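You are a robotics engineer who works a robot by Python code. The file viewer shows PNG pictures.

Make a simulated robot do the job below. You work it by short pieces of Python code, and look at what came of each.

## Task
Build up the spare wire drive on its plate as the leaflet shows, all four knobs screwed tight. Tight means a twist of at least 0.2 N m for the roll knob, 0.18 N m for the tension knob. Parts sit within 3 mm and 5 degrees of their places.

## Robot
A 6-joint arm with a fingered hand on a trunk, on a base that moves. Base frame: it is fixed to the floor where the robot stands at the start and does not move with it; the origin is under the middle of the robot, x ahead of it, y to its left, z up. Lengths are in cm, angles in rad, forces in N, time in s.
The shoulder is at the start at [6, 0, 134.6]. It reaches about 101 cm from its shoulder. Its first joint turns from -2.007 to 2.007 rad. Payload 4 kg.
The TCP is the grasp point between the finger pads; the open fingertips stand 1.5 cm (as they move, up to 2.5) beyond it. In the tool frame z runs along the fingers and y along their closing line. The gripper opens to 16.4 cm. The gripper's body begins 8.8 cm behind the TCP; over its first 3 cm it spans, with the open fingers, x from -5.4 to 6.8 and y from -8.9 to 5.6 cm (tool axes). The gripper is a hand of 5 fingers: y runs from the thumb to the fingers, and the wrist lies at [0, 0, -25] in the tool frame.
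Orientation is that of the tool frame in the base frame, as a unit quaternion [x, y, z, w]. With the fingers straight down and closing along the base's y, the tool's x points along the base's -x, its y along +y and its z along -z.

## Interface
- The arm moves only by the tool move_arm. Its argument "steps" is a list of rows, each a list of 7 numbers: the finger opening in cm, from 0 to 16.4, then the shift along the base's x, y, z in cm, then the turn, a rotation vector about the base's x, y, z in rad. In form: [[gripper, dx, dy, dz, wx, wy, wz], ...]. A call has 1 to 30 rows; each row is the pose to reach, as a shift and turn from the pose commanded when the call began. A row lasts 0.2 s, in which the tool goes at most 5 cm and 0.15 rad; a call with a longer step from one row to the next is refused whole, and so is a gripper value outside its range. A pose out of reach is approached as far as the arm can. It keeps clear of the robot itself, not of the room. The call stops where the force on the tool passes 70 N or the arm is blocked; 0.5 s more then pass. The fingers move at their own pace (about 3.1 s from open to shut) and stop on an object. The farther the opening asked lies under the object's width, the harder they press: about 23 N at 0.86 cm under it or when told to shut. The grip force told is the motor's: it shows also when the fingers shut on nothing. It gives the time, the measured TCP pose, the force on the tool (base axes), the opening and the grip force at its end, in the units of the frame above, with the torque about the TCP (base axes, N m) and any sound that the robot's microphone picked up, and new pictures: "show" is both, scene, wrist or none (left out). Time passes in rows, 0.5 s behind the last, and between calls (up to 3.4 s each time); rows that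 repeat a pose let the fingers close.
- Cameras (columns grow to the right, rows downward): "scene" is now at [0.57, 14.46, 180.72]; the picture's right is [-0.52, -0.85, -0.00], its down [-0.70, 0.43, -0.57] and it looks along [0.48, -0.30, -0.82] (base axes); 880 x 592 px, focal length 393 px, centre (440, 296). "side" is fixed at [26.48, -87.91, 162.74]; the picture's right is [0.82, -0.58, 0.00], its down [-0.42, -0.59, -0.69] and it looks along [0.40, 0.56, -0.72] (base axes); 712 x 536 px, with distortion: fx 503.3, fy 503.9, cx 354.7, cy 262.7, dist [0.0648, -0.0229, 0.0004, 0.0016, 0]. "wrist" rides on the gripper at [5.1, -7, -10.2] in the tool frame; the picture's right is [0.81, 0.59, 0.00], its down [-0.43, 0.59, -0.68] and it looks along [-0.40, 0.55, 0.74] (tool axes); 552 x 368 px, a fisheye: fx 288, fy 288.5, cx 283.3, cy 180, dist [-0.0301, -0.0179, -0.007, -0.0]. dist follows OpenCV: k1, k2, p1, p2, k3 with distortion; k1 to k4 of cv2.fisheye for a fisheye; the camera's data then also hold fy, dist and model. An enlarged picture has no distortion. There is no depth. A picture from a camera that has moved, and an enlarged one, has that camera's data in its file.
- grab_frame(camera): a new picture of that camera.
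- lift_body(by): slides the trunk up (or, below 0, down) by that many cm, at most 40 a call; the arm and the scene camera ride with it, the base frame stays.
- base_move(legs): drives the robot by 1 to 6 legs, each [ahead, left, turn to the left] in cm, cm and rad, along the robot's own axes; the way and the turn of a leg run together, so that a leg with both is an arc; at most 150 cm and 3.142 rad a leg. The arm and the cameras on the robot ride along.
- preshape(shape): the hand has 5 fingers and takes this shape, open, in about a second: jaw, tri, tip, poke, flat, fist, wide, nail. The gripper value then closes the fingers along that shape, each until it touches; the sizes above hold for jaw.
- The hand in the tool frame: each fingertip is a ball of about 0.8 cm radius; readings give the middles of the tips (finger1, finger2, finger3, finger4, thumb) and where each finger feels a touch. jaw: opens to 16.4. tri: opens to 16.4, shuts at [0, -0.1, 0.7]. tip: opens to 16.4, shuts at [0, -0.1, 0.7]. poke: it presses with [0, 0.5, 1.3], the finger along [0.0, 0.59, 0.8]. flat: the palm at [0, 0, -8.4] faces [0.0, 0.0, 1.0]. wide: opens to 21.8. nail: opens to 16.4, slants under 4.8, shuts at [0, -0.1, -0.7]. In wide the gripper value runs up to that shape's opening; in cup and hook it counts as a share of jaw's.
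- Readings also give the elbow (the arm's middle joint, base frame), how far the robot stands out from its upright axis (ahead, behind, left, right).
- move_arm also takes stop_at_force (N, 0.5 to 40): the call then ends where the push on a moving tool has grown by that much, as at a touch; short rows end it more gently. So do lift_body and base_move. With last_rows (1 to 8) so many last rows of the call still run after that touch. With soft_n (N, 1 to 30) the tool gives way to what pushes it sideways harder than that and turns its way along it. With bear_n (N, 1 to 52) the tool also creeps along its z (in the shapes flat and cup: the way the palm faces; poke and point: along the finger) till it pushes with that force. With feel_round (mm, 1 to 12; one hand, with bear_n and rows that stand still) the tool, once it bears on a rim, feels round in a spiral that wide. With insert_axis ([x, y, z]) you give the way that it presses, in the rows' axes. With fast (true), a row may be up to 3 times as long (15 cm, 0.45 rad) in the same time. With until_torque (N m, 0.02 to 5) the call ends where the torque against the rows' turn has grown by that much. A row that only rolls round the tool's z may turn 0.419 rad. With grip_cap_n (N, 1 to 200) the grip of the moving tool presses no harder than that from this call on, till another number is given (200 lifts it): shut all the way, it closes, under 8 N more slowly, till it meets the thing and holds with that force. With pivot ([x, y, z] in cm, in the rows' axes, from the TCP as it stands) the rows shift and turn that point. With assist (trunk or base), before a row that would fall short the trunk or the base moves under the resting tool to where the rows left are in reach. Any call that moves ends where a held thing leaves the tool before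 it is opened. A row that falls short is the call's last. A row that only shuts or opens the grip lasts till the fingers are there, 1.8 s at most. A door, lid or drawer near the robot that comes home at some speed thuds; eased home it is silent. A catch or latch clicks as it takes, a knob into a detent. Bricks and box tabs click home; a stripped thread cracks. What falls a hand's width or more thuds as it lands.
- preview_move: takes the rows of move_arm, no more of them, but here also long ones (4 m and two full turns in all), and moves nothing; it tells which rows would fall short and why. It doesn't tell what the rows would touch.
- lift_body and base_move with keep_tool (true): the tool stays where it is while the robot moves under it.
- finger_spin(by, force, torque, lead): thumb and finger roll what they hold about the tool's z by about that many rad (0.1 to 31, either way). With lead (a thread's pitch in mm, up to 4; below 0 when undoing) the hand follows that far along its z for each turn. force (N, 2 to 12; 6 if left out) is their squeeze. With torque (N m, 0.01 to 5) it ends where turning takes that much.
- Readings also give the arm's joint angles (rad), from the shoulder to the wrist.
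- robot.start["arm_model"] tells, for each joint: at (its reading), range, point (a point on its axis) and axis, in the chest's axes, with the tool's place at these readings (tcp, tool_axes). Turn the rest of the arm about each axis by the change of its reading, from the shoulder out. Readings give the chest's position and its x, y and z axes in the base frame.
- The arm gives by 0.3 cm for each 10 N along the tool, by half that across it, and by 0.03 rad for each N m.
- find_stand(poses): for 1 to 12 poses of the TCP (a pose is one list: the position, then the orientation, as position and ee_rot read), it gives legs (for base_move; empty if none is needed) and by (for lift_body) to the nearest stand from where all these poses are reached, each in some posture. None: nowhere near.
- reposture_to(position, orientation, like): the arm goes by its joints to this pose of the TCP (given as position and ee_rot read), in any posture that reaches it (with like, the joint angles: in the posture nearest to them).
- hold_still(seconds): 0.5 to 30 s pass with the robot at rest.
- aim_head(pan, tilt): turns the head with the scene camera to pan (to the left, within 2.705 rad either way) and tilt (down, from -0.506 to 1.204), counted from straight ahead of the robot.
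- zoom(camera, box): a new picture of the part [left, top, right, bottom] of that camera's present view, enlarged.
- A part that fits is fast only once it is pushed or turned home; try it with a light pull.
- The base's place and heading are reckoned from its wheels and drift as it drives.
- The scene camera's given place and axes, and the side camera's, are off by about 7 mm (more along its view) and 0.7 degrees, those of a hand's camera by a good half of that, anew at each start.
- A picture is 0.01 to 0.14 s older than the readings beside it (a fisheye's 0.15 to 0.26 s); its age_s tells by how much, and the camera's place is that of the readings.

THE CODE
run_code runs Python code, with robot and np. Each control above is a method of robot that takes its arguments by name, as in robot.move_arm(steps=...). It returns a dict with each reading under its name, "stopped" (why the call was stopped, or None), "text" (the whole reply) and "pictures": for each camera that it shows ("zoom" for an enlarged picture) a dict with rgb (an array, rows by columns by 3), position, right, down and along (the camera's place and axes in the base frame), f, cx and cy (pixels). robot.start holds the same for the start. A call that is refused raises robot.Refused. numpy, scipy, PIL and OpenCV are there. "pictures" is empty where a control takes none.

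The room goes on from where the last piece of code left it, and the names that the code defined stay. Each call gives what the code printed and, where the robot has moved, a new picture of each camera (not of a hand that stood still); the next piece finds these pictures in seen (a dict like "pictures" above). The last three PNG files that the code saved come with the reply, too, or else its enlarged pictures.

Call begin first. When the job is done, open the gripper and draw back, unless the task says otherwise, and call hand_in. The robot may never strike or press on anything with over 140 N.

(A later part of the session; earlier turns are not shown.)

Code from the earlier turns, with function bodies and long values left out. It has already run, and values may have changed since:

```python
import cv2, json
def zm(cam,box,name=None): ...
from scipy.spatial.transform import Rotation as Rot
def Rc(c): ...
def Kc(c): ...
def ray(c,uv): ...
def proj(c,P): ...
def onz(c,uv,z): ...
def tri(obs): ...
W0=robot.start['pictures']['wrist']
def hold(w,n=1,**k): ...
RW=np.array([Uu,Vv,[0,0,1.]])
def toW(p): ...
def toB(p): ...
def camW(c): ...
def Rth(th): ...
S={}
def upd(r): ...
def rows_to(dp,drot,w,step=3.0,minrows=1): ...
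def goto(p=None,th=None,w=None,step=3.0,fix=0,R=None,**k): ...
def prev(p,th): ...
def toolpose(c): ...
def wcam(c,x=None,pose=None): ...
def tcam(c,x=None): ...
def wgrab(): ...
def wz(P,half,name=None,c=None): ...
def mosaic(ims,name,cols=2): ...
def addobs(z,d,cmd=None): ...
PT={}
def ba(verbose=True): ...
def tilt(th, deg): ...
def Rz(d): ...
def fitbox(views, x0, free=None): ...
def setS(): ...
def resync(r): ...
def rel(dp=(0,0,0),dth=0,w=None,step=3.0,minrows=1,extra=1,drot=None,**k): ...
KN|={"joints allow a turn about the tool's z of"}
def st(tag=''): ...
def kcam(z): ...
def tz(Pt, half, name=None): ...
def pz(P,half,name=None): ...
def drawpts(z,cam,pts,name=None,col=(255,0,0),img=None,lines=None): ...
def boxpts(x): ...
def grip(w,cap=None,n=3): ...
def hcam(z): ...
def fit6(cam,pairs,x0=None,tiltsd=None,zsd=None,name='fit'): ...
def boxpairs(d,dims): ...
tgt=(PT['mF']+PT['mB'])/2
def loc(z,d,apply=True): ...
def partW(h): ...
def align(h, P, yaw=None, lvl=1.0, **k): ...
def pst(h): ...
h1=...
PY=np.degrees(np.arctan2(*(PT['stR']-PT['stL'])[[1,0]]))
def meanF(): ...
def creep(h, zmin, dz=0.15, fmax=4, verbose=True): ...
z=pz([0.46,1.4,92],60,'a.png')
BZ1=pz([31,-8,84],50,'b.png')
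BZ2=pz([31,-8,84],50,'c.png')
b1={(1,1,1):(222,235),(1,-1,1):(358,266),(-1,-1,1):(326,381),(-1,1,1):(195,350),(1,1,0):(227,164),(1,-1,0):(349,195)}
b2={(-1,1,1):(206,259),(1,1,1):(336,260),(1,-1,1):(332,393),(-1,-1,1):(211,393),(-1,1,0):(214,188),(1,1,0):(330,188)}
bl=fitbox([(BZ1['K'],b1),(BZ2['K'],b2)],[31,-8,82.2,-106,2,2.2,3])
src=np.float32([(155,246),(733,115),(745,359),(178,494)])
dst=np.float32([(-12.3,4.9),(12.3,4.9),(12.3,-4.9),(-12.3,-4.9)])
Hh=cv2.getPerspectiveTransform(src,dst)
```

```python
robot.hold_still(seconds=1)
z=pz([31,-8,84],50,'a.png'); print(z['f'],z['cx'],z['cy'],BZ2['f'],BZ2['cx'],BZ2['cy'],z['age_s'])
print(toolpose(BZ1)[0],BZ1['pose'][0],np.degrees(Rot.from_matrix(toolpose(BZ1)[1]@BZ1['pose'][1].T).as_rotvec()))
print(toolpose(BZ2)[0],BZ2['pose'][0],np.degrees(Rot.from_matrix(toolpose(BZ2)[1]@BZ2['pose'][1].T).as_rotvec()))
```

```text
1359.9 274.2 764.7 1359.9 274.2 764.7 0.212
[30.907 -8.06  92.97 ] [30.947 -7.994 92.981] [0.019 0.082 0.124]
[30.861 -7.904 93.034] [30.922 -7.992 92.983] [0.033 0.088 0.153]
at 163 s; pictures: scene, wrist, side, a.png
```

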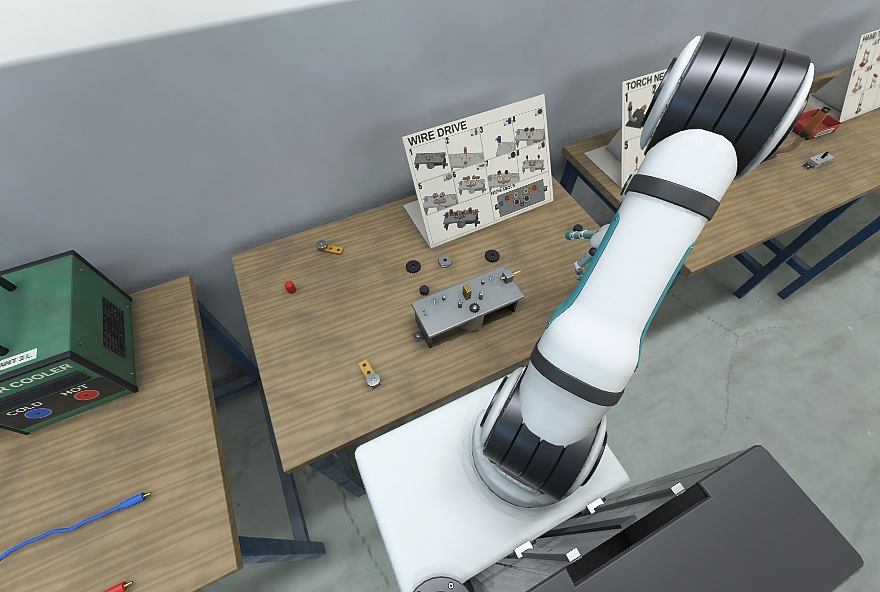

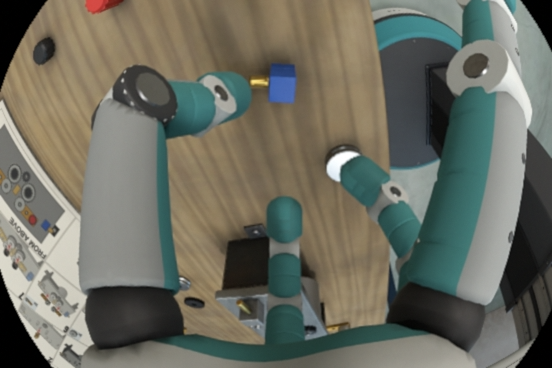

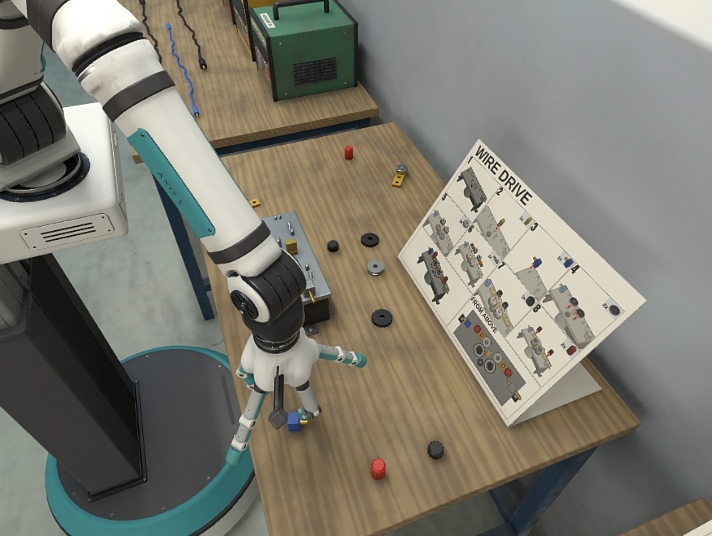

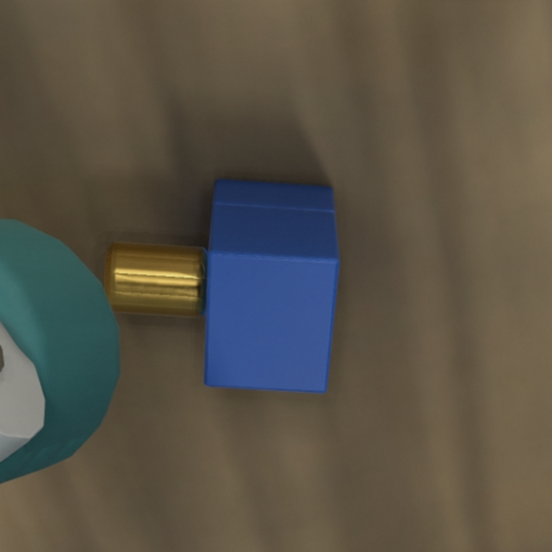

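```python
_tz=tz
def tz(Pt,half,name=None):
    robot.hold_still(seconds=0.5); return _tz(Pt,half,name)
BZ2=z
b2={(-1,1,1):(207,251),(1,1,1):(339,258),(1,-1,1):(326,392),(-1,-1,1):(205,385),(-1,1,0):(216,180),(1,1,0):(333,186)}
bl=fitbox([(BZ2['K'],b2)],[31,-8,82.15,-110,1.78,1.97,2.7],free=[0,1,3,4,5,6])
goto([bl[0],bl[1],89],360+bl[3],w=3.4); st()
BZ3=pz(bl[:3]+[0,0,1.5],50); drawpts(BZ3,BZ3['K'],boxpts(bl),'a.png')
```

```text
box [  31.044   -7.921   82.15  -109.542    1.771    1.965    2.71 ] rms 0.55
 p [31.05 -7.92 88.98] meas [31.07 -7.93 88.95] th 250.41 tilt [ 0.08 -0.03] w 3.34 gf 0.0 F [-0.5 -0.9 -0.5] T [ 0.    0.02 -0.01] stop None t 166.7
at 167 s; pictures: scene, wrist, side, a.png
```

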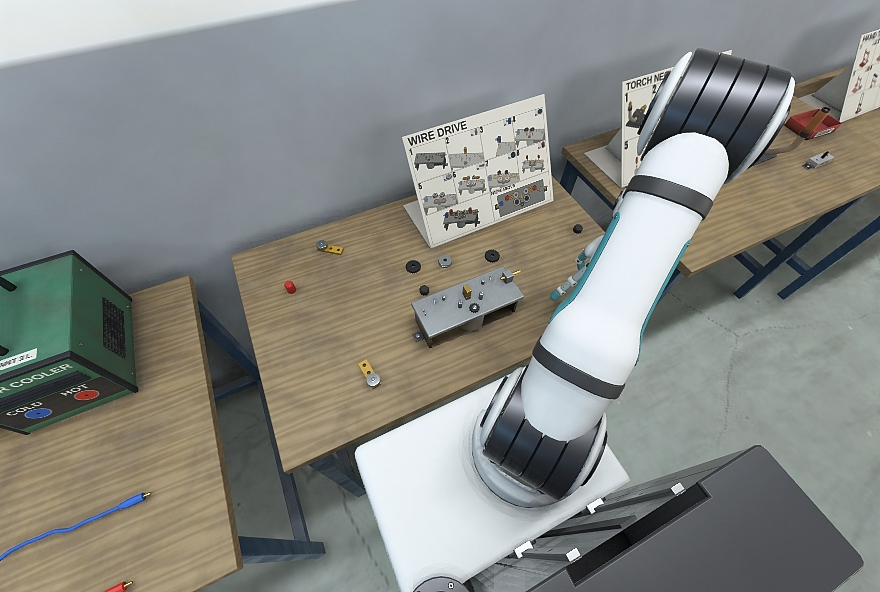

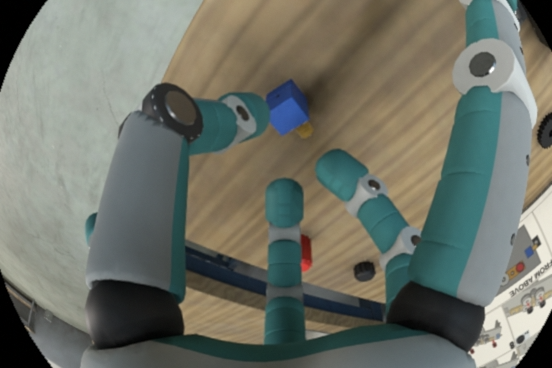

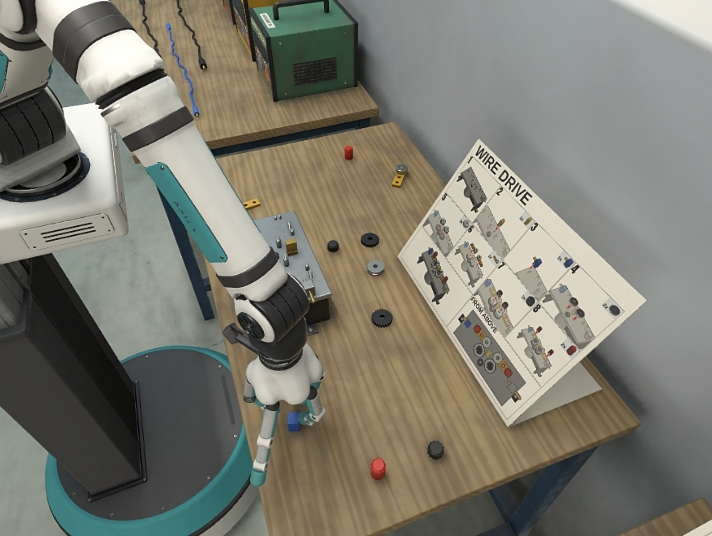

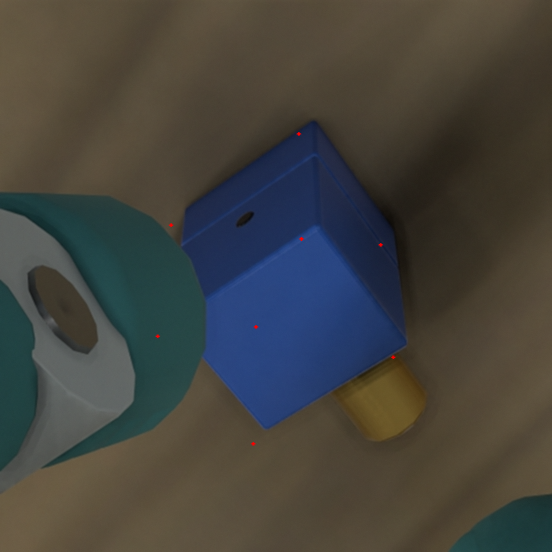

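```python
b3={(1,-1,1):(318,226),(-1,-1,1):(407,345),(-1,1,1):(266,429),(1,-1,0):(315,120),(1,1,0):(186,209),(-1,-1,0):(395,231)}
bl=fitbox([(BZ2['K'],b2),(BZ3['K'],b3)],bl)
cam=BZ3['K']; o,d=ray(cam,(244,219)); n=Rz(bl[3])@[1,0,0]; t=((bl[:3]+n*bl[4]/2)-o)@n/(d@n); print('hole height',(o+t*d)[2]-bl[2])
c=bl[:3]-Rz(bl[3])@[0.15,0,0]
goto([c[0],c[1],bl[2]+2.25+0.62],360+bl[3],step=1.0,stop_at_force=5); st()
grip(2.6); st()
grip(0.6,cap=12,n=5); st(); print(S['r']['fingertips'])
rel([0,0,3],step=0.8); st()
z=tz([0,0,1.5],55,'a.png')
zm('side',[250,370,340,450],'b.png')
```

```text
box [  30.925   -7.831   81.848 -110.422    1.782    1.998    2.768] rms 2.64
hole height 1.488446543329701
 p [30.99 -7.69 84.73] meas [31.01 -7.7  84.78] th 249.54 tilt [-0.   -0.08] w 3.34 gf 0.0 F [-0.3  0.   0.6] T [ 0.    0.   -0.01] stop None t 169.4 
 p [30.99 -7.69 84.73] meas [31.   -7.71 84.78] th 249.54 tilt [-0.   -0.08] w 2.67 gf 0.0 F [-0.7  0.2  0.7] T [-0.02  0.    0.01] stop None t 170.9 {'mean force': [0.1, 0.1, 0.1]}
 p [30.99 -7.69 84.73] meas [30.99 -7.71 84.77] th 249.54 tilt [-0.   -0.08] w 1.85 gf 12.1 F [-0.4 -0.9 -0.1] T [0.01 0.04 0.  ] stop None t 172.6 {'mean force': [0.2, 0.1, 0.3], 'touch': [None, [0.76, 1.02, 0.82], [-0.77, 0.9, 0.74], None, [0.03, -1.0, 0.61]]}
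[[9.6, -3.18, 0.13], [1.02, 1.42, 0.6], [-0.99, 1.36, 0.75], [-9.61, -3.06, 0.27], [0.01, -1.65, 0.62]]
 p [31.   -7.7  87.74] meas [31.03 -7.72 87.76] th 249.52 tilt [-0.01 -0.14] w 1.85 gf 12.0 F [-0.7 -0.9 -0.7] T [ 0.02  0.01 -0.03] stop None t 174.0 {'touch': [None, [0.74, 0.97, 0.74], [-0.81, 0.9, 0.74], None, [0.08, -1.07, 0.58]]}
at 175 s; pictures: scene, wrist, side, a.png, b.png
```

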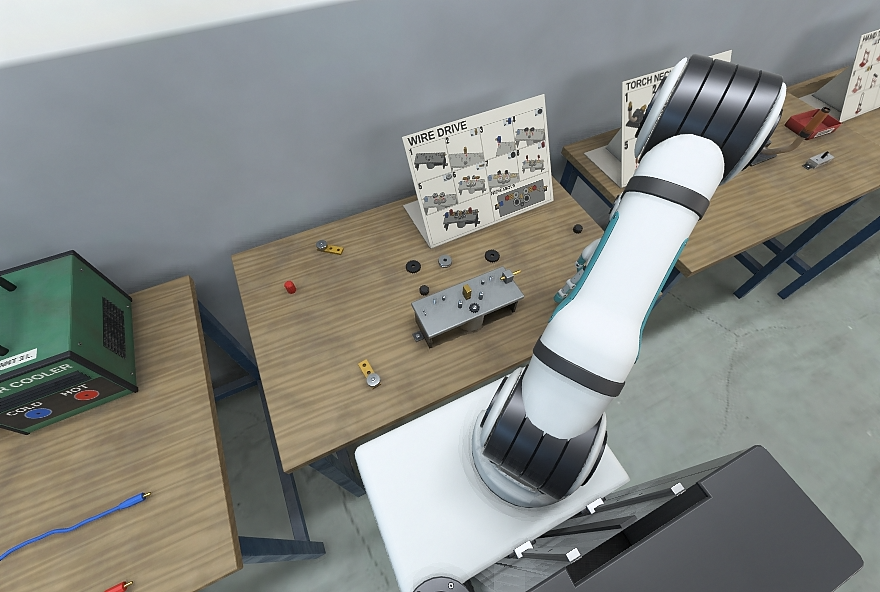

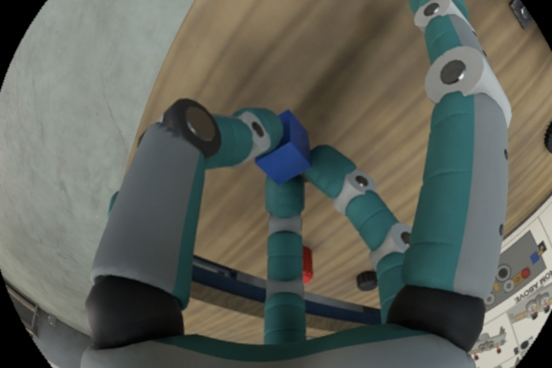

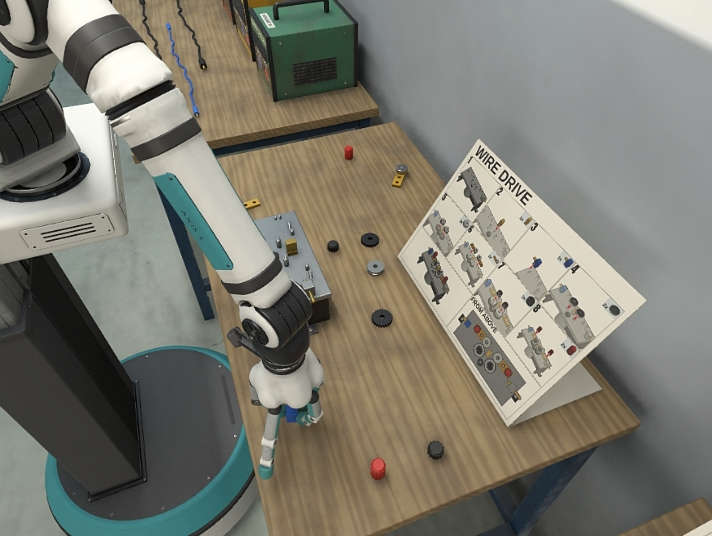

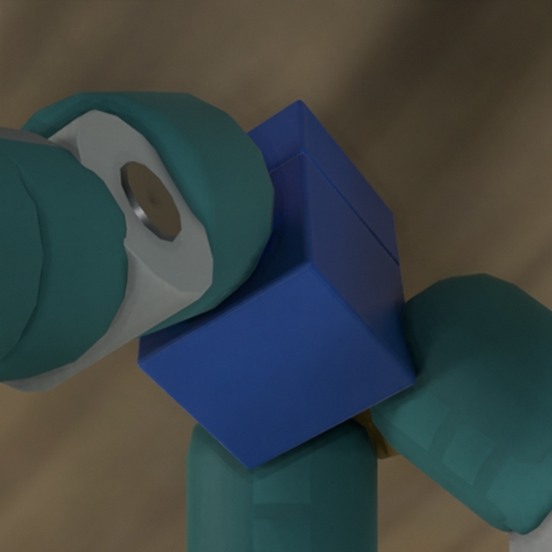

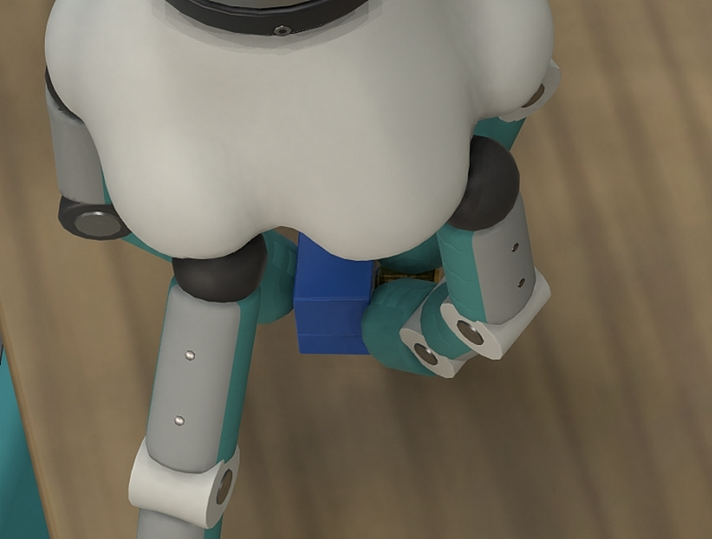

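```python
BD=(1.78,1.98,2.75)
dH={(1,-1,1):(308,263),(1,1,1):(138,363),(-1,1,1):(250,470),(-1,-1,1):(416,380),(1,-1,0):(301,99),(-1,-1,0):(393,212)}
fitbox([(hcam(z),dH)],[0,0,-2.87,-90,*BD],free=[0,1,3,4,5,6])
h2=fit6(hcam(z),boxpairs(dH,BD),[0,0,-2.87,0,0,-90],tiltsd=1.5,zsd=0.1)
print(S['r']['fingertips'])
goto([None,None,101]); tgt=(PT['bF']+PT['bB'])/2
goto([tgt[0],tgt[1],101],360); goto([None,None,96.6]); align(h2,[tgt[0],tgt[1],93.4],PY,lvl=0.7); st(); pst(h2)
z=tz([0,0,4],85,'a.png'); zm('side',[235,185,325,260],'b.png')
print({k:proj(z['K'],v).round().astype(int).tolist() for k,v in PT.items()})
```

```text
box [ -0.072  -0.082  -2.87  -89.437   1.722   1.959   2.93 ] rms 1.27
fit [ -0.083  -0.16   -2.752  -2.607   0.723 -89.965] sd [0.013 0.019 0.03  0.211 0.206 0.227] rms 0.96
[[9.01, -2.92, 0.47], [1.02, 1.42, 0.6], [-0.99, 1.36, 0.75], [-9.36, -3.15, 0.36], [0.01, -1.65, 0.62]]
 p [-10.43   1.56  96.12] meas [-10.38   1.66  96.02] th 359.57 tilt [-1.76  0.5 ] w 1.84 gf 12.2 F [-0.2  0.3  0.6] T [0.01 0.01 0.03] stop None t 181.6 {'touch': [None, [0.77, 0.88, 0.64], [-0.79, 0.94, 0.66], None, [-0.04, -1.12, 0.58]]}
part at [-10.35    1.503  93.362] yaw -0.41 lean [-0.836  0.24 ]
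{'hex': [-36, -637], 'mB': [-248, -301], 'mF': [-204, -367], 'shL': [4, -212], 'shR': [-511, -903], 'bB': [255, 284], 'bF': [295, 258], 'pvL': [3, 95], 'pvR': [-848, -816], 'stL': [92, 208], 'stR': [-1311, -1273]}
at 182 s; pictures: scene, wrist, side, a.png, b.png
```

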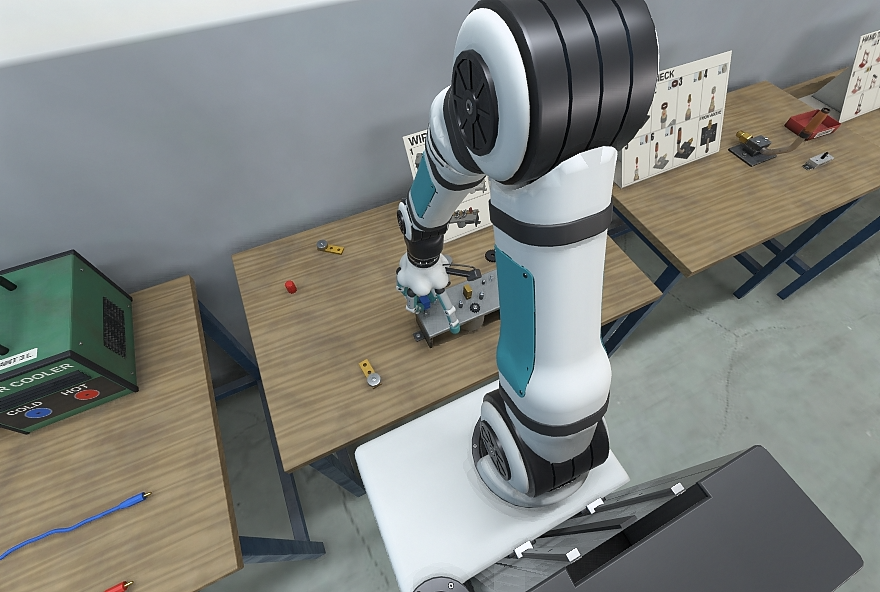

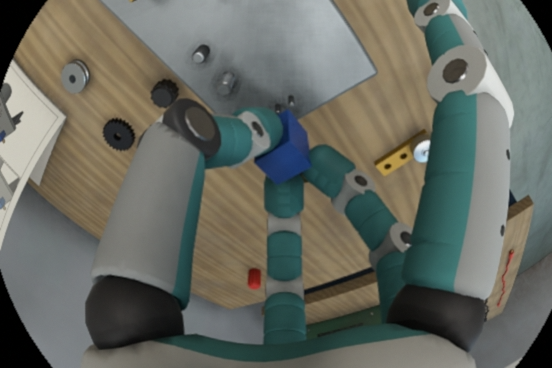

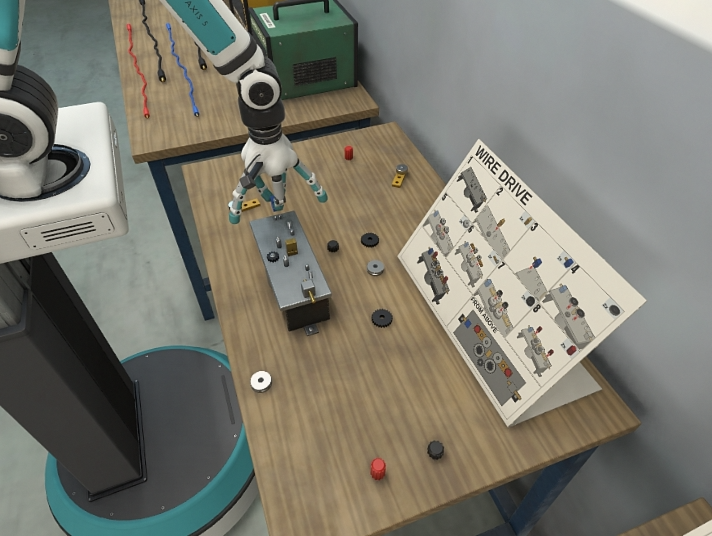

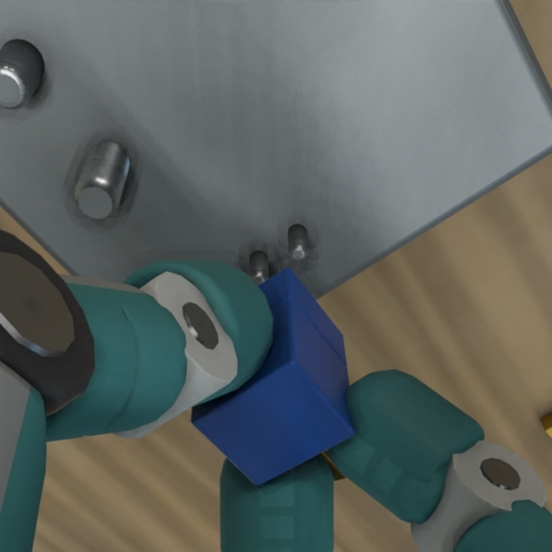

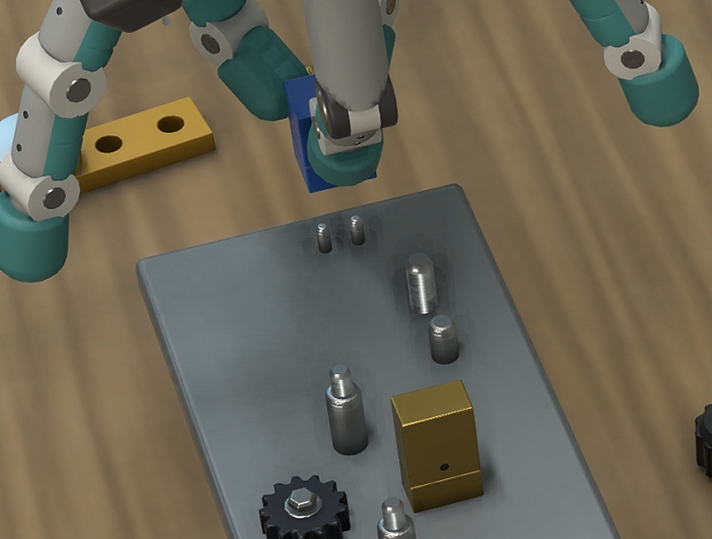

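```python
loc(z,dict(pvL=(8,91),stL=(95,203),bF=(299,254),bB=(260,279)))
h2=fit6(hcam(z),boxpairs({(1,-1,1):(295,366),(1,1,1):(191,419),(-1,1,1):(258,485),(-1,-1,1):(355,433),(1,-1,0):(289,267),(-1,-1,0):(344,339)},BD),h2,tiltsd=1.0,zsd=0.1)
pst(h2)
align(h2,[tgt[0],tgt[1],91.8],PY,lvl=0.7,step=1); pst(h2); st()
z=tz([0,0,4],85,'a.png'); zm('side',[245,185,315,245],'b.png')
print({k:proj(z['K'],PT[k]).round(1).tolist() for k in('pvL','stL')})
```

```text
loc dp [0.007 0.087 0.079] deg [ 0.025  0.004 -0.038] rms 0.7
fit [ -0.025  -0.116  -2.819  -2.085   0.667 -91.41 ] sd [0.021 0.031 0.048 0.338 0.331 0.38 ] rms 1.44
part at [-10.39    1.65   93.375] yaw -1.89 lean [-0.31   0.155]
part at [-10.372   1.46   91.801] yaw -0.41 lean [-0.098  0.046]
 p [-10.39   1.45  94.62] meas [-10.38   1.36  94.64] th 361.02 tilt [-2.    0.58] w 1.84 gf 12.3 F [ 0.6 -1.  -0.9] T [-0.03 -0.03 -0.01] stop None t 182.9 {'touch': [None, [0.84, 0.9, 0.69], [-0.7, 0.95, 0.76], None, [0.02, -1.15, 0.66]]}
{'pvL': [-18.8, 128.1], 'stL': [76.8, 249.8]}
at 183 s; pictures: scene, wrist, side, a.png, b.png
```

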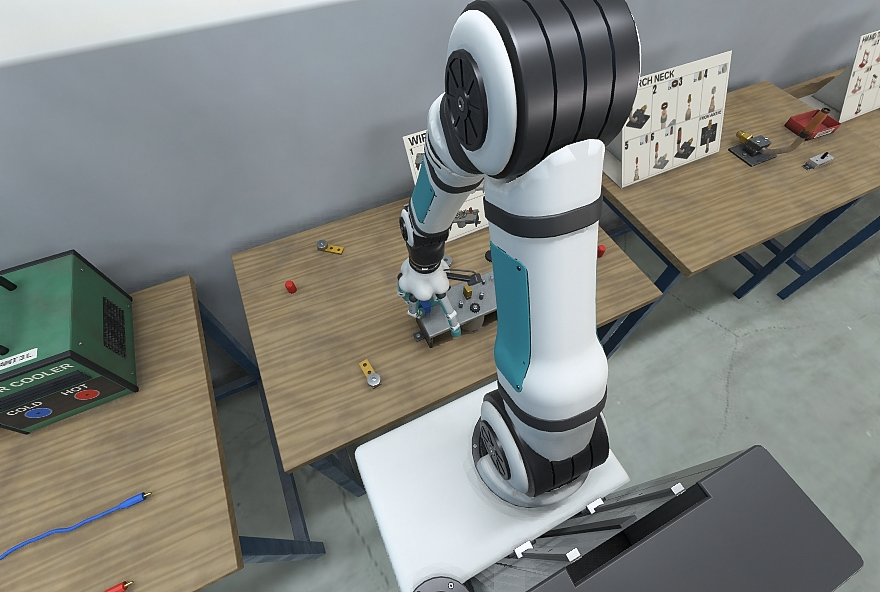

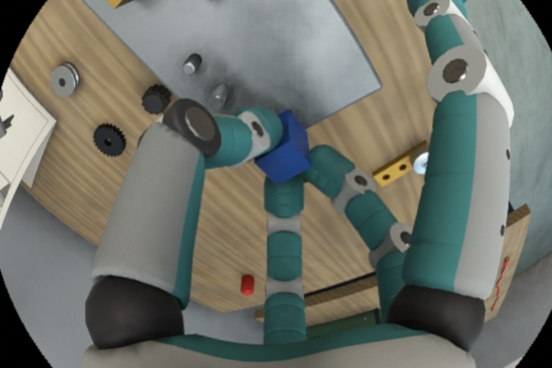

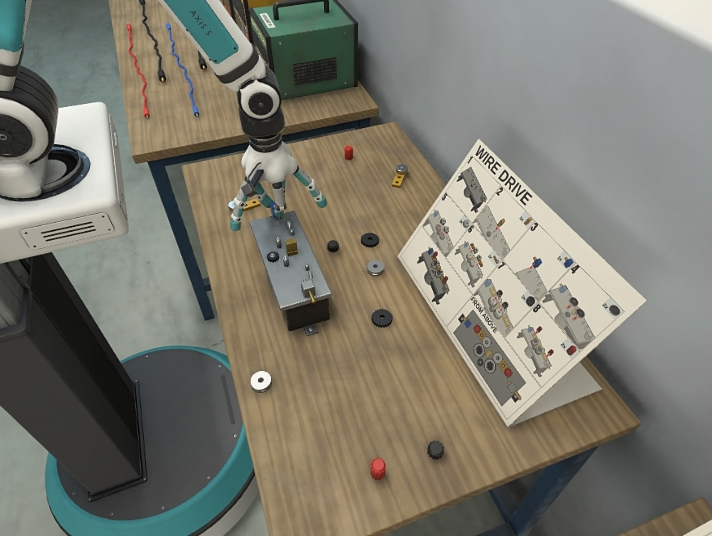

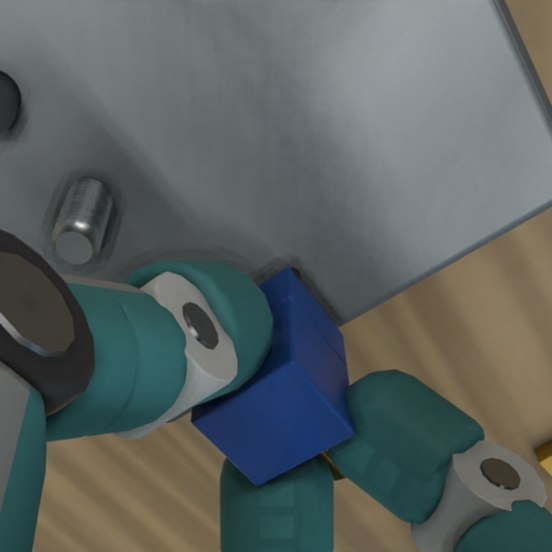

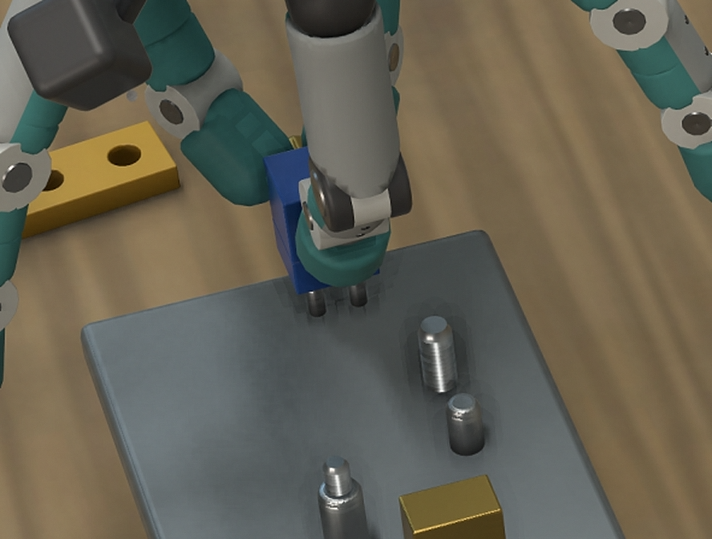

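```python
loc(z,dict(stL=(74,248)));pst(h2)
align(h2,[tgt[0],tgt[1],91.6],PY,lvl=0); 
creep(h2,90.2); st()
z=tz([0,0,4],85,'a.png'); zm('side',[245,185,315,245],'b.png')
```

```text
loc dp [-0.047 -0.017  0.005] deg [-0.001  0.003  0.001] rms 0.07
part at [-10.42    1.444  91.806] yaw -0.41 lean [-0.094  0.047]
z 91.45 meas [-10.34   1.45  94.26] F [ 0.1  0.  -0.2] T [0.02 0.01 0.01] w 1.84  
z 91.29 meas [-10.37   1.49  94.01] F [-0.   0.3  0. ] T [ 0.01 -0.02 -0.03] w 1.84  
z 91.14 meas [-10.31   1.5   93.99] F [ 0.  -0.  -0.4] T [0.01 0.   0.01] w 1.84  
z 90.99 meas [-10.28   1.5   93.95] F [-1.   1.1  3.7] T [0.01 0.07 0.  ] w 1.85  
z 90.84 meas [-10.37   1.53  93.65] F [-1.3  1.3  0.5] T [0.06 0.01 0.04] w 1.82  
z 90.69 meas [-10.34   1.48  93.5 ] F [-1.1  0.5  0.4] T [0.03 0.03 0.  ] w 1.84  
z 90.54 meas [-10.35   1.46  93.38] F [ 0.   0.6 -0.1] T [-0.01 -0.01  0.01] w 1.85  
z 90.40 meas [-10.48   1.37  93.25] F [-0.7  1.9  1.2] T [ 0.05  0.03 -0.01] w 1.85  
z 90.25 meas [-10.49   1.42  93.17] F [-1.5  3.1  2.3] T [ 0.01 -0.02 -0.03] w 1.86 {'heard': 'snap'} 
z 90.20 meas [-10.49   1.44  93.15] F [-2.3  2.9  4.7] T [ 0.    0.02 -0.01] w 1.87  
 p [-10.38   1.46  93.02] meas [-10.49   1.44  93.15] th 361.05 tilt [-1.97  0.58] w 1.87 gf 11.6 F [-2.6  2.4  4.7] T [ 0.    0.02 -0.01] stop None t 193.0 {'mean force': [-2.3, 2.9, 4.7], 'touch': [None, [0.94, 0.92, 0.62], [-0.78, 0.91, 0.82], None, [0.04, -1.11, 0.56]]}
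at 194 s; pictures: scene, wrist, side, a.png, b.png
```

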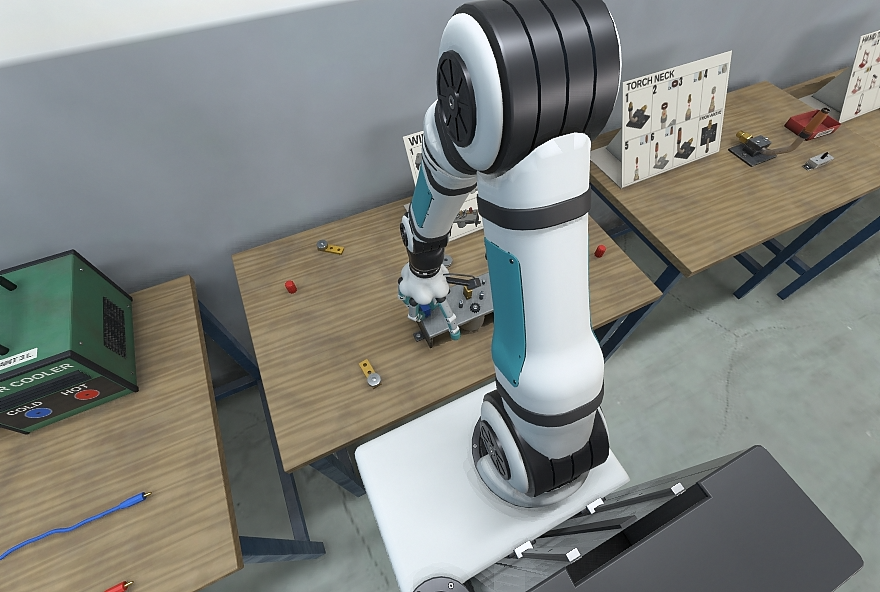

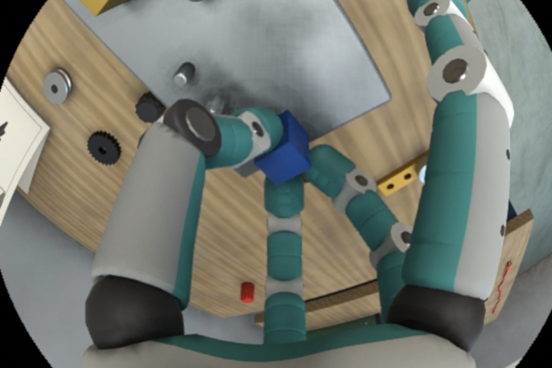

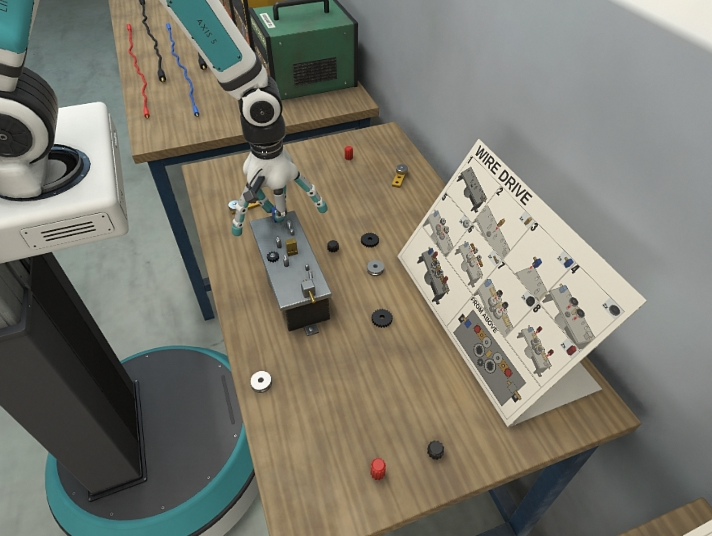

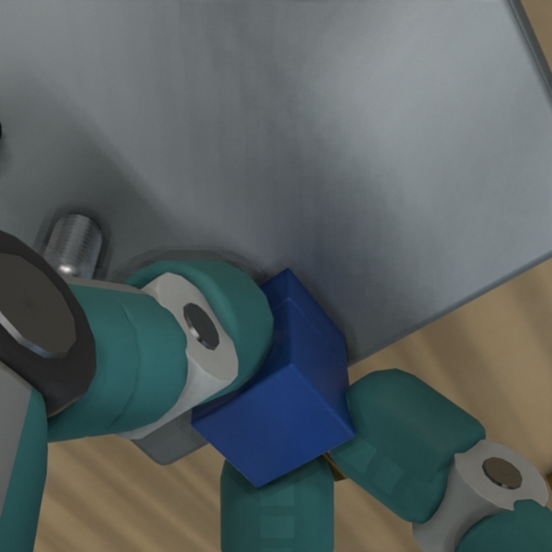

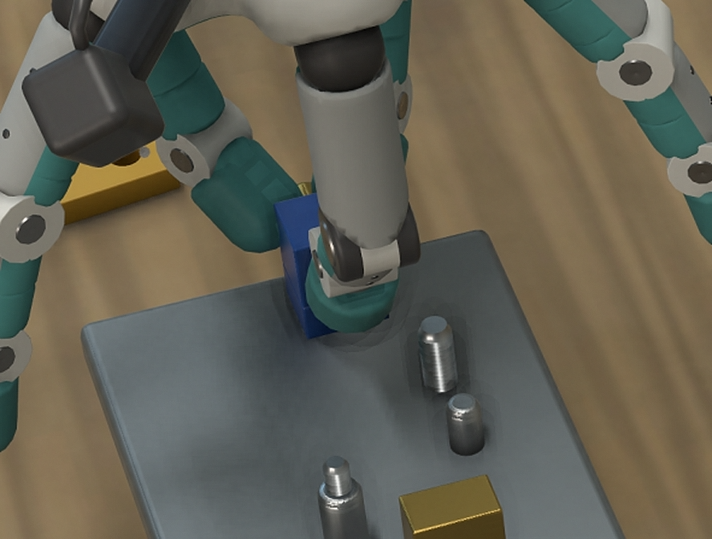

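```python
rel([-0.05,0.07,0.12],extra=3); print(meanF())
grip(2.7); st()
rel([0,0,3],step=1); rel([0,0,3],w=6); goto([-10,1.5,99.5],300)
z=pz([-9.5,1.5,92],65,'a.png')
T0=tcam(W0)
for nm,uv in [('dip1.85',(258,128)),('pip1.85',(201,124)),('dip3.3',(243,111)),('pip3.3',(180,108)),('dip6',(224,93)),('pip6',(152,88)),('nail dip2',(237,108)),('nail pip2',(168,104))]:
    o,d=ray(T0,uv); print(nm,o+d*(0.85-o[0])/d[0])
for n,p in dict(gearL=[77.258,-22.055,83],rollA=[73.109,-29.49,83],gearR=[66.2,-41.089,83],knobL=[69.247,-19.256,84]).items(): print(n,toW(p))
goto([-5.5,18,100],300); goto([-5.5,18,95],300); st()
GZ1=pz([-5.5,20.3,83],50,'b.png')
GZ1b=pz([-1,17.3,83],95,'c.png')
```

```text
[0.208 1.831 2.74 ]
 p [-10.43   1.53  93.14] meas [-10.31   1.51  93.11] th 361.05 tilt [-1.97  0.58] w 2.69 gf 0.1 F [1.  0.3 0. ] T [-0.04  0.02 -0.02] stop None t 196.3 {'mean force': [-0.1, 0.5, 1.3]}
dip1.85 [ 0.85  -2.764 -1.098]
pip1.85 [ 0.85  -4.936 -3.623]
dip3.3 [ 0.85  -3.632 -1.037]
pip3.3 [ 0.85  -5.693 -3.775]
dip6 [ 0.85  -4.634 -1.159]
pip6 [ 0.85  -6.626 -4.012]
nail dip2 [ 0.85  -3.923 -1.234]
nail pip2 [ 0.85  -6.027 -4.027]
gearL [-5.735 20.164 83.   ]
rollA [ 2.503 18.012 83.   ]
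gearR [15.464 14.233 83.   ]
knobL [-6.436 11.707 84.   ]
 p [-5.5  18.01 94.99] meas [-5.5  18.05 94.96] th 299.99 tilt [ 0.01 -0.03] w 5.96 gf 0.1 F [-0.  -0.3 -0.3] T [ 0.02 -0.03 -0.01] stop None t 203.5
at 205 s; pictures: scene, wrist, side, a.png, b.png, c.png
```

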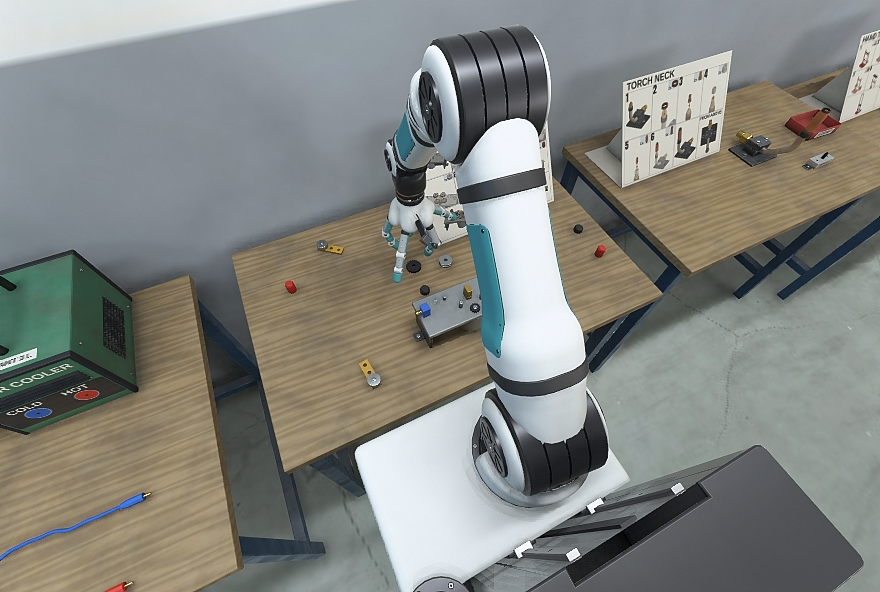

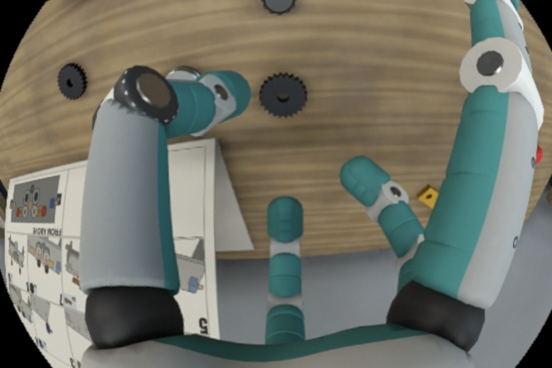

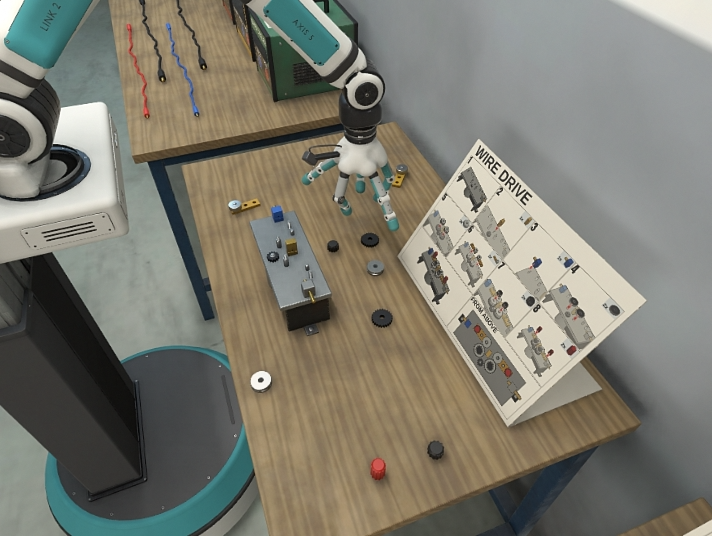

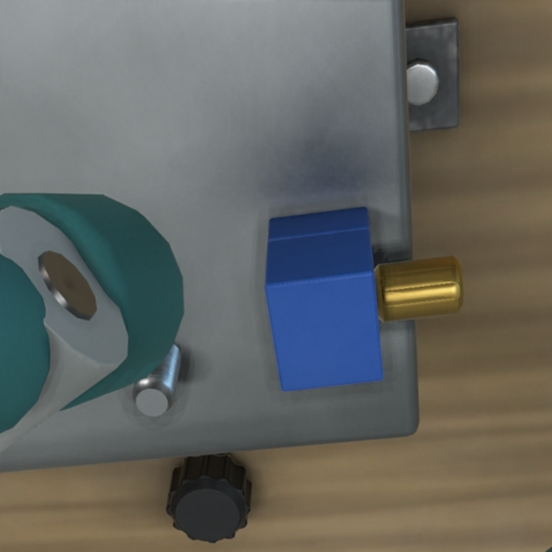

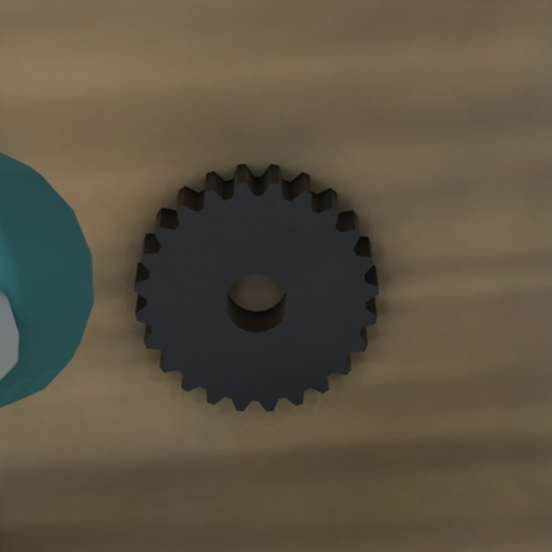

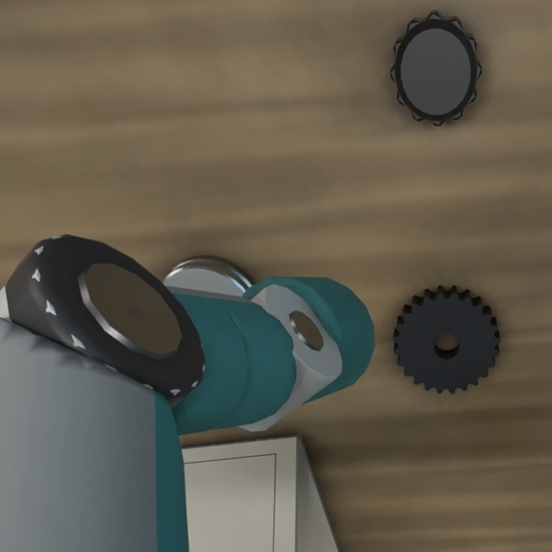

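```python
ZP=90.45; ZT=82.1
def handsph(r0,gripping):
    # spheres in the H frame (thumb at 270 deg), z up from the TCP
    out=[]
    def chain(pts,a,rad):
        for (ra,za),(rb,zb),(q0,q1) in zip(pts[:-1],pts[1:],rad):
            for t in np.linspace(0,1,6):
                r=ra+(rb-ra)*t; out.append([r*np.cos(np.radians(a)),r*np.sin(np.radians(a)),za+(zb-za)*t,q0+(q1-q0)*t])
    for a in(270,54,126): chain([(r0,-0.62),(r0+1.1,1.1),(min(r0+3.2,r0*0.7+4.1),3.7),(4.5,8.7)],a,[(0.8,0.95),(0.9,1),(1,1)])
    for a in(198,342):
        for rs,zs in ([(9.3,-0.55),(10.5,0.2),(11.8,1.0)] if gripping else [(11.8,1.0)]): chain([(rs,zs),(4.5,8.7)],a,[(0.9,1)]); chain([(rs,zs),((rs+4.5)/2+.5,(zs+8.7)/2)],a,[(0.9,1)])
    out.append([0,0,13,6.5]); out.append([9.8*np.cos(np.radians(234)),9.8*np.sin(np.radians(234)),11.3,2.6])
    return np.array(out)
def sd_box(P,lo,hi):
    c=(np.array(lo)+hi)/2;e=(np.array(hi)-lo)/2;q=np.abs(P-c)-e
    return np.linalg.norm(np.maximum(q,0),axis=1)+np.minimum(q.max(1),0)
def sd_cyl(P,c,r,z0,z1):
    q=np.c_[np.linalg.norm(P[:,:2]-np.array(c)[:2],axis=1)-r,np.abs(P[:,2]-(z0+z1)/2)-(z1-z0)/2]
    return np.linalg.norm(np.maximum(q,0),axis=1)+np.minimum(q.max(1),0)
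def sd_leaf(P):
    Q=P-[22,24.0,82.2]; a=np.radians(29); s=Q[:,1]*np.sin(a)+Q[:,2]*np.cos(a); n=Q[:,1]*np.cos(a)-Q[:,2]*np.sin(a)
    return sd_box(np.c_[Q[:,0],s,n],[-21.5,0,-0.1],[21.5,30.5,6])
OB={'body':('b',[-12.1,-4.6,82],[13.1,5.5,ZP]),'mid':('b',[-0.14,0.42,ZP],[1.06,2.37,ZP+3.4]),'blue':('b',[-12.8,0.45,ZP],[-9.45,2.47,ZP+2.8]),'out':('b',[10.3,0.1,ZP],[12.7,2.5,ZP+2.8]),'tube':('b',[9.2,0.9,ZP+1.1],[15.6,1.7,ZP+1.9]),
'pinion':('c',PT['hex'],1.35,ZP,ZP+0.8),'hex':('c',PT['hex'],.45,ZP,91.55),'leaf':('l',),
'gearL':('c',(-5.7,20.2),2.1,82,83),'rollA':('c',(2.5,18),1.7,82,83.4),'gearR':('c',(15.5,14.2),2.1,82,83),'knobL':('c',(-6.4,11.7),1.3,82,84),'rollB':('c',(20.6,-11.3),1.7,82,83.3),'knobR':('c',(42.7,12.3),1.3,82,84),'redR':('c',(42.8,2),1.1,82,85.2),'redL':('c',(-37,26.6),1.1,82,85.2)}
for k in('shL','shR'): OB[k]=('c',PT[k],0.5,ZP,92.5); OB[k+'t']=('c',PT[k],0.3,ZP,93.27)
for k in('pvL','pvR','stL','stR'): OB[k]=('c',PT[k],0.4,ZP,PT[k][2])
def clear(p,th,r0,gripping=True,skip=()):
    Hs=handsph(r0,gripping); P=np.array(p,float)+Hs[:,:3]@Rz(th-270).T; best=[]
    for k,o in OB.items():
        if k in skip: continue
        d=sd_box(P,o[1],o[2]) if o[0]=='b' else sd_cyl(P,*o[1:]) if o[0]=='c' else sd_leaf(P)
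        best.append((round(float((d-Hs[:,3]).min()),2),k))
    return sorted(best)[:2]
def scan(p,r0,skip=(),n=8,step=5):
    L=[(clear(p,th,r0,True,skip),th) for th in range(90,450,step)]
    for c,th in sorted(L,key=lambda a:-a[0][0][0])[:n]: print('  ',th,c)
for nm,p,sk in [('pick gearL',[-5.7,20.2,83.5],['gearL']),('pick gearR',[15.5,14.2,83.5],['gearR']),('place L',[*PT['shL'][:2],ZP+1.45],['body']),('place R',[*PT['shR'][:2],ZP+1.45],['body'])]:
    print(nm); scan(p,3.0,sk)
goto([-5.5,20,92],220); GZ2=pz([-5.5,20.3,83],50,'a.png'); st()
```

```text
pick gearL
   375 [(2.89, 'rollA'), (3.09, 'leaf')]
   230 [(2.84, 'rollA'), (3.16, 'leaf')]
   235 [(2.83, 'leaf'), (3.05, 'knobL')]
   380 [(2.77, 'leaf'), (2.95, 'rollA')]
   160 [(2.7, 'knobL'), (2.95, 'rollA')]
   155 [(2.67, 'rollA'), (3.29, 'knobL')]
   370 [(2.62, 'knobL'), (2.62, 'rollA')]
   225 [(2.49, 'knobL'), (2.57, 'rollA')]
pick gearR
   215 [(2.45, 'rollA'), (2.48, 'leaf')]
   430 [(2.33, 'leaf'), (2.65, 'rollA')]
   260 [(1.91, 'body'), (2.28, 'stR')]
   265 [(1.9, 'stR'), (1.94, 'body')]
   110 [(1.83, 'body'), (2.0, 'rollA')]
   255 [(1.83, 'body'), (2.18, 'rollA')]
   210 [(1.78, 'leaf'), (3.16, 'body')]
   435 [(1.71, 'rollA'), (3.07, 'leaf')]
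place L
   285 [(-0.0, 'pinion'), (0.1, 'mid')]
   430 [(-0.05, 'pinion'), (0.16, 'mid')]
   425 [(-0.15, 'mid'), (0.2, 'pinion')]
   220 [(-0.19, 'shRt'), (-0.18, 'mid')]
   280 [(-0.22, 'mid'), (-0.11, 'pvL')]
   365 [(-0.24, 'mid'), (-0.15, 'shRt')]
   145 [(-0.25, 'shRt'), (-0.21, 'pinion')]
   215 [(-0.25, 'shRt'), (-0.21, 'pinion')]
place R
   255 [(0.02, 'pinion'), (0.06, 'mid')]
   110 [(-0.03, 'pinion'), (0.12, 'mid')]
   115 [(-0.19, 'mid'), (0.22, 'pinion')]
   175 [(-0.2, 'mid'), (-0.18, 'shLt')]
   320 [(-0.21, 'shLt'), (-0.14, 'mid')]
   250 [(-0.24, 'pinion'), (0.1, 'blue')]
   260 [(-0.25, 'mid'), (-0.15, 'pvR')]
   325 [(-0.25, 'shLt'), (-0.24, 'pinion')]
 p [-5.49 19.99 92.  ] meas [-5.47 19.97 91.99] th 220.04 tilt [ 0.04 -0.07] w 5.96 gf 0.1 F [0.  0.2 0.8] T [ 0.01 -0.02  0.02] stop None t 207.1
at 208 s; pictures: scene, wrist, side, a.png
```

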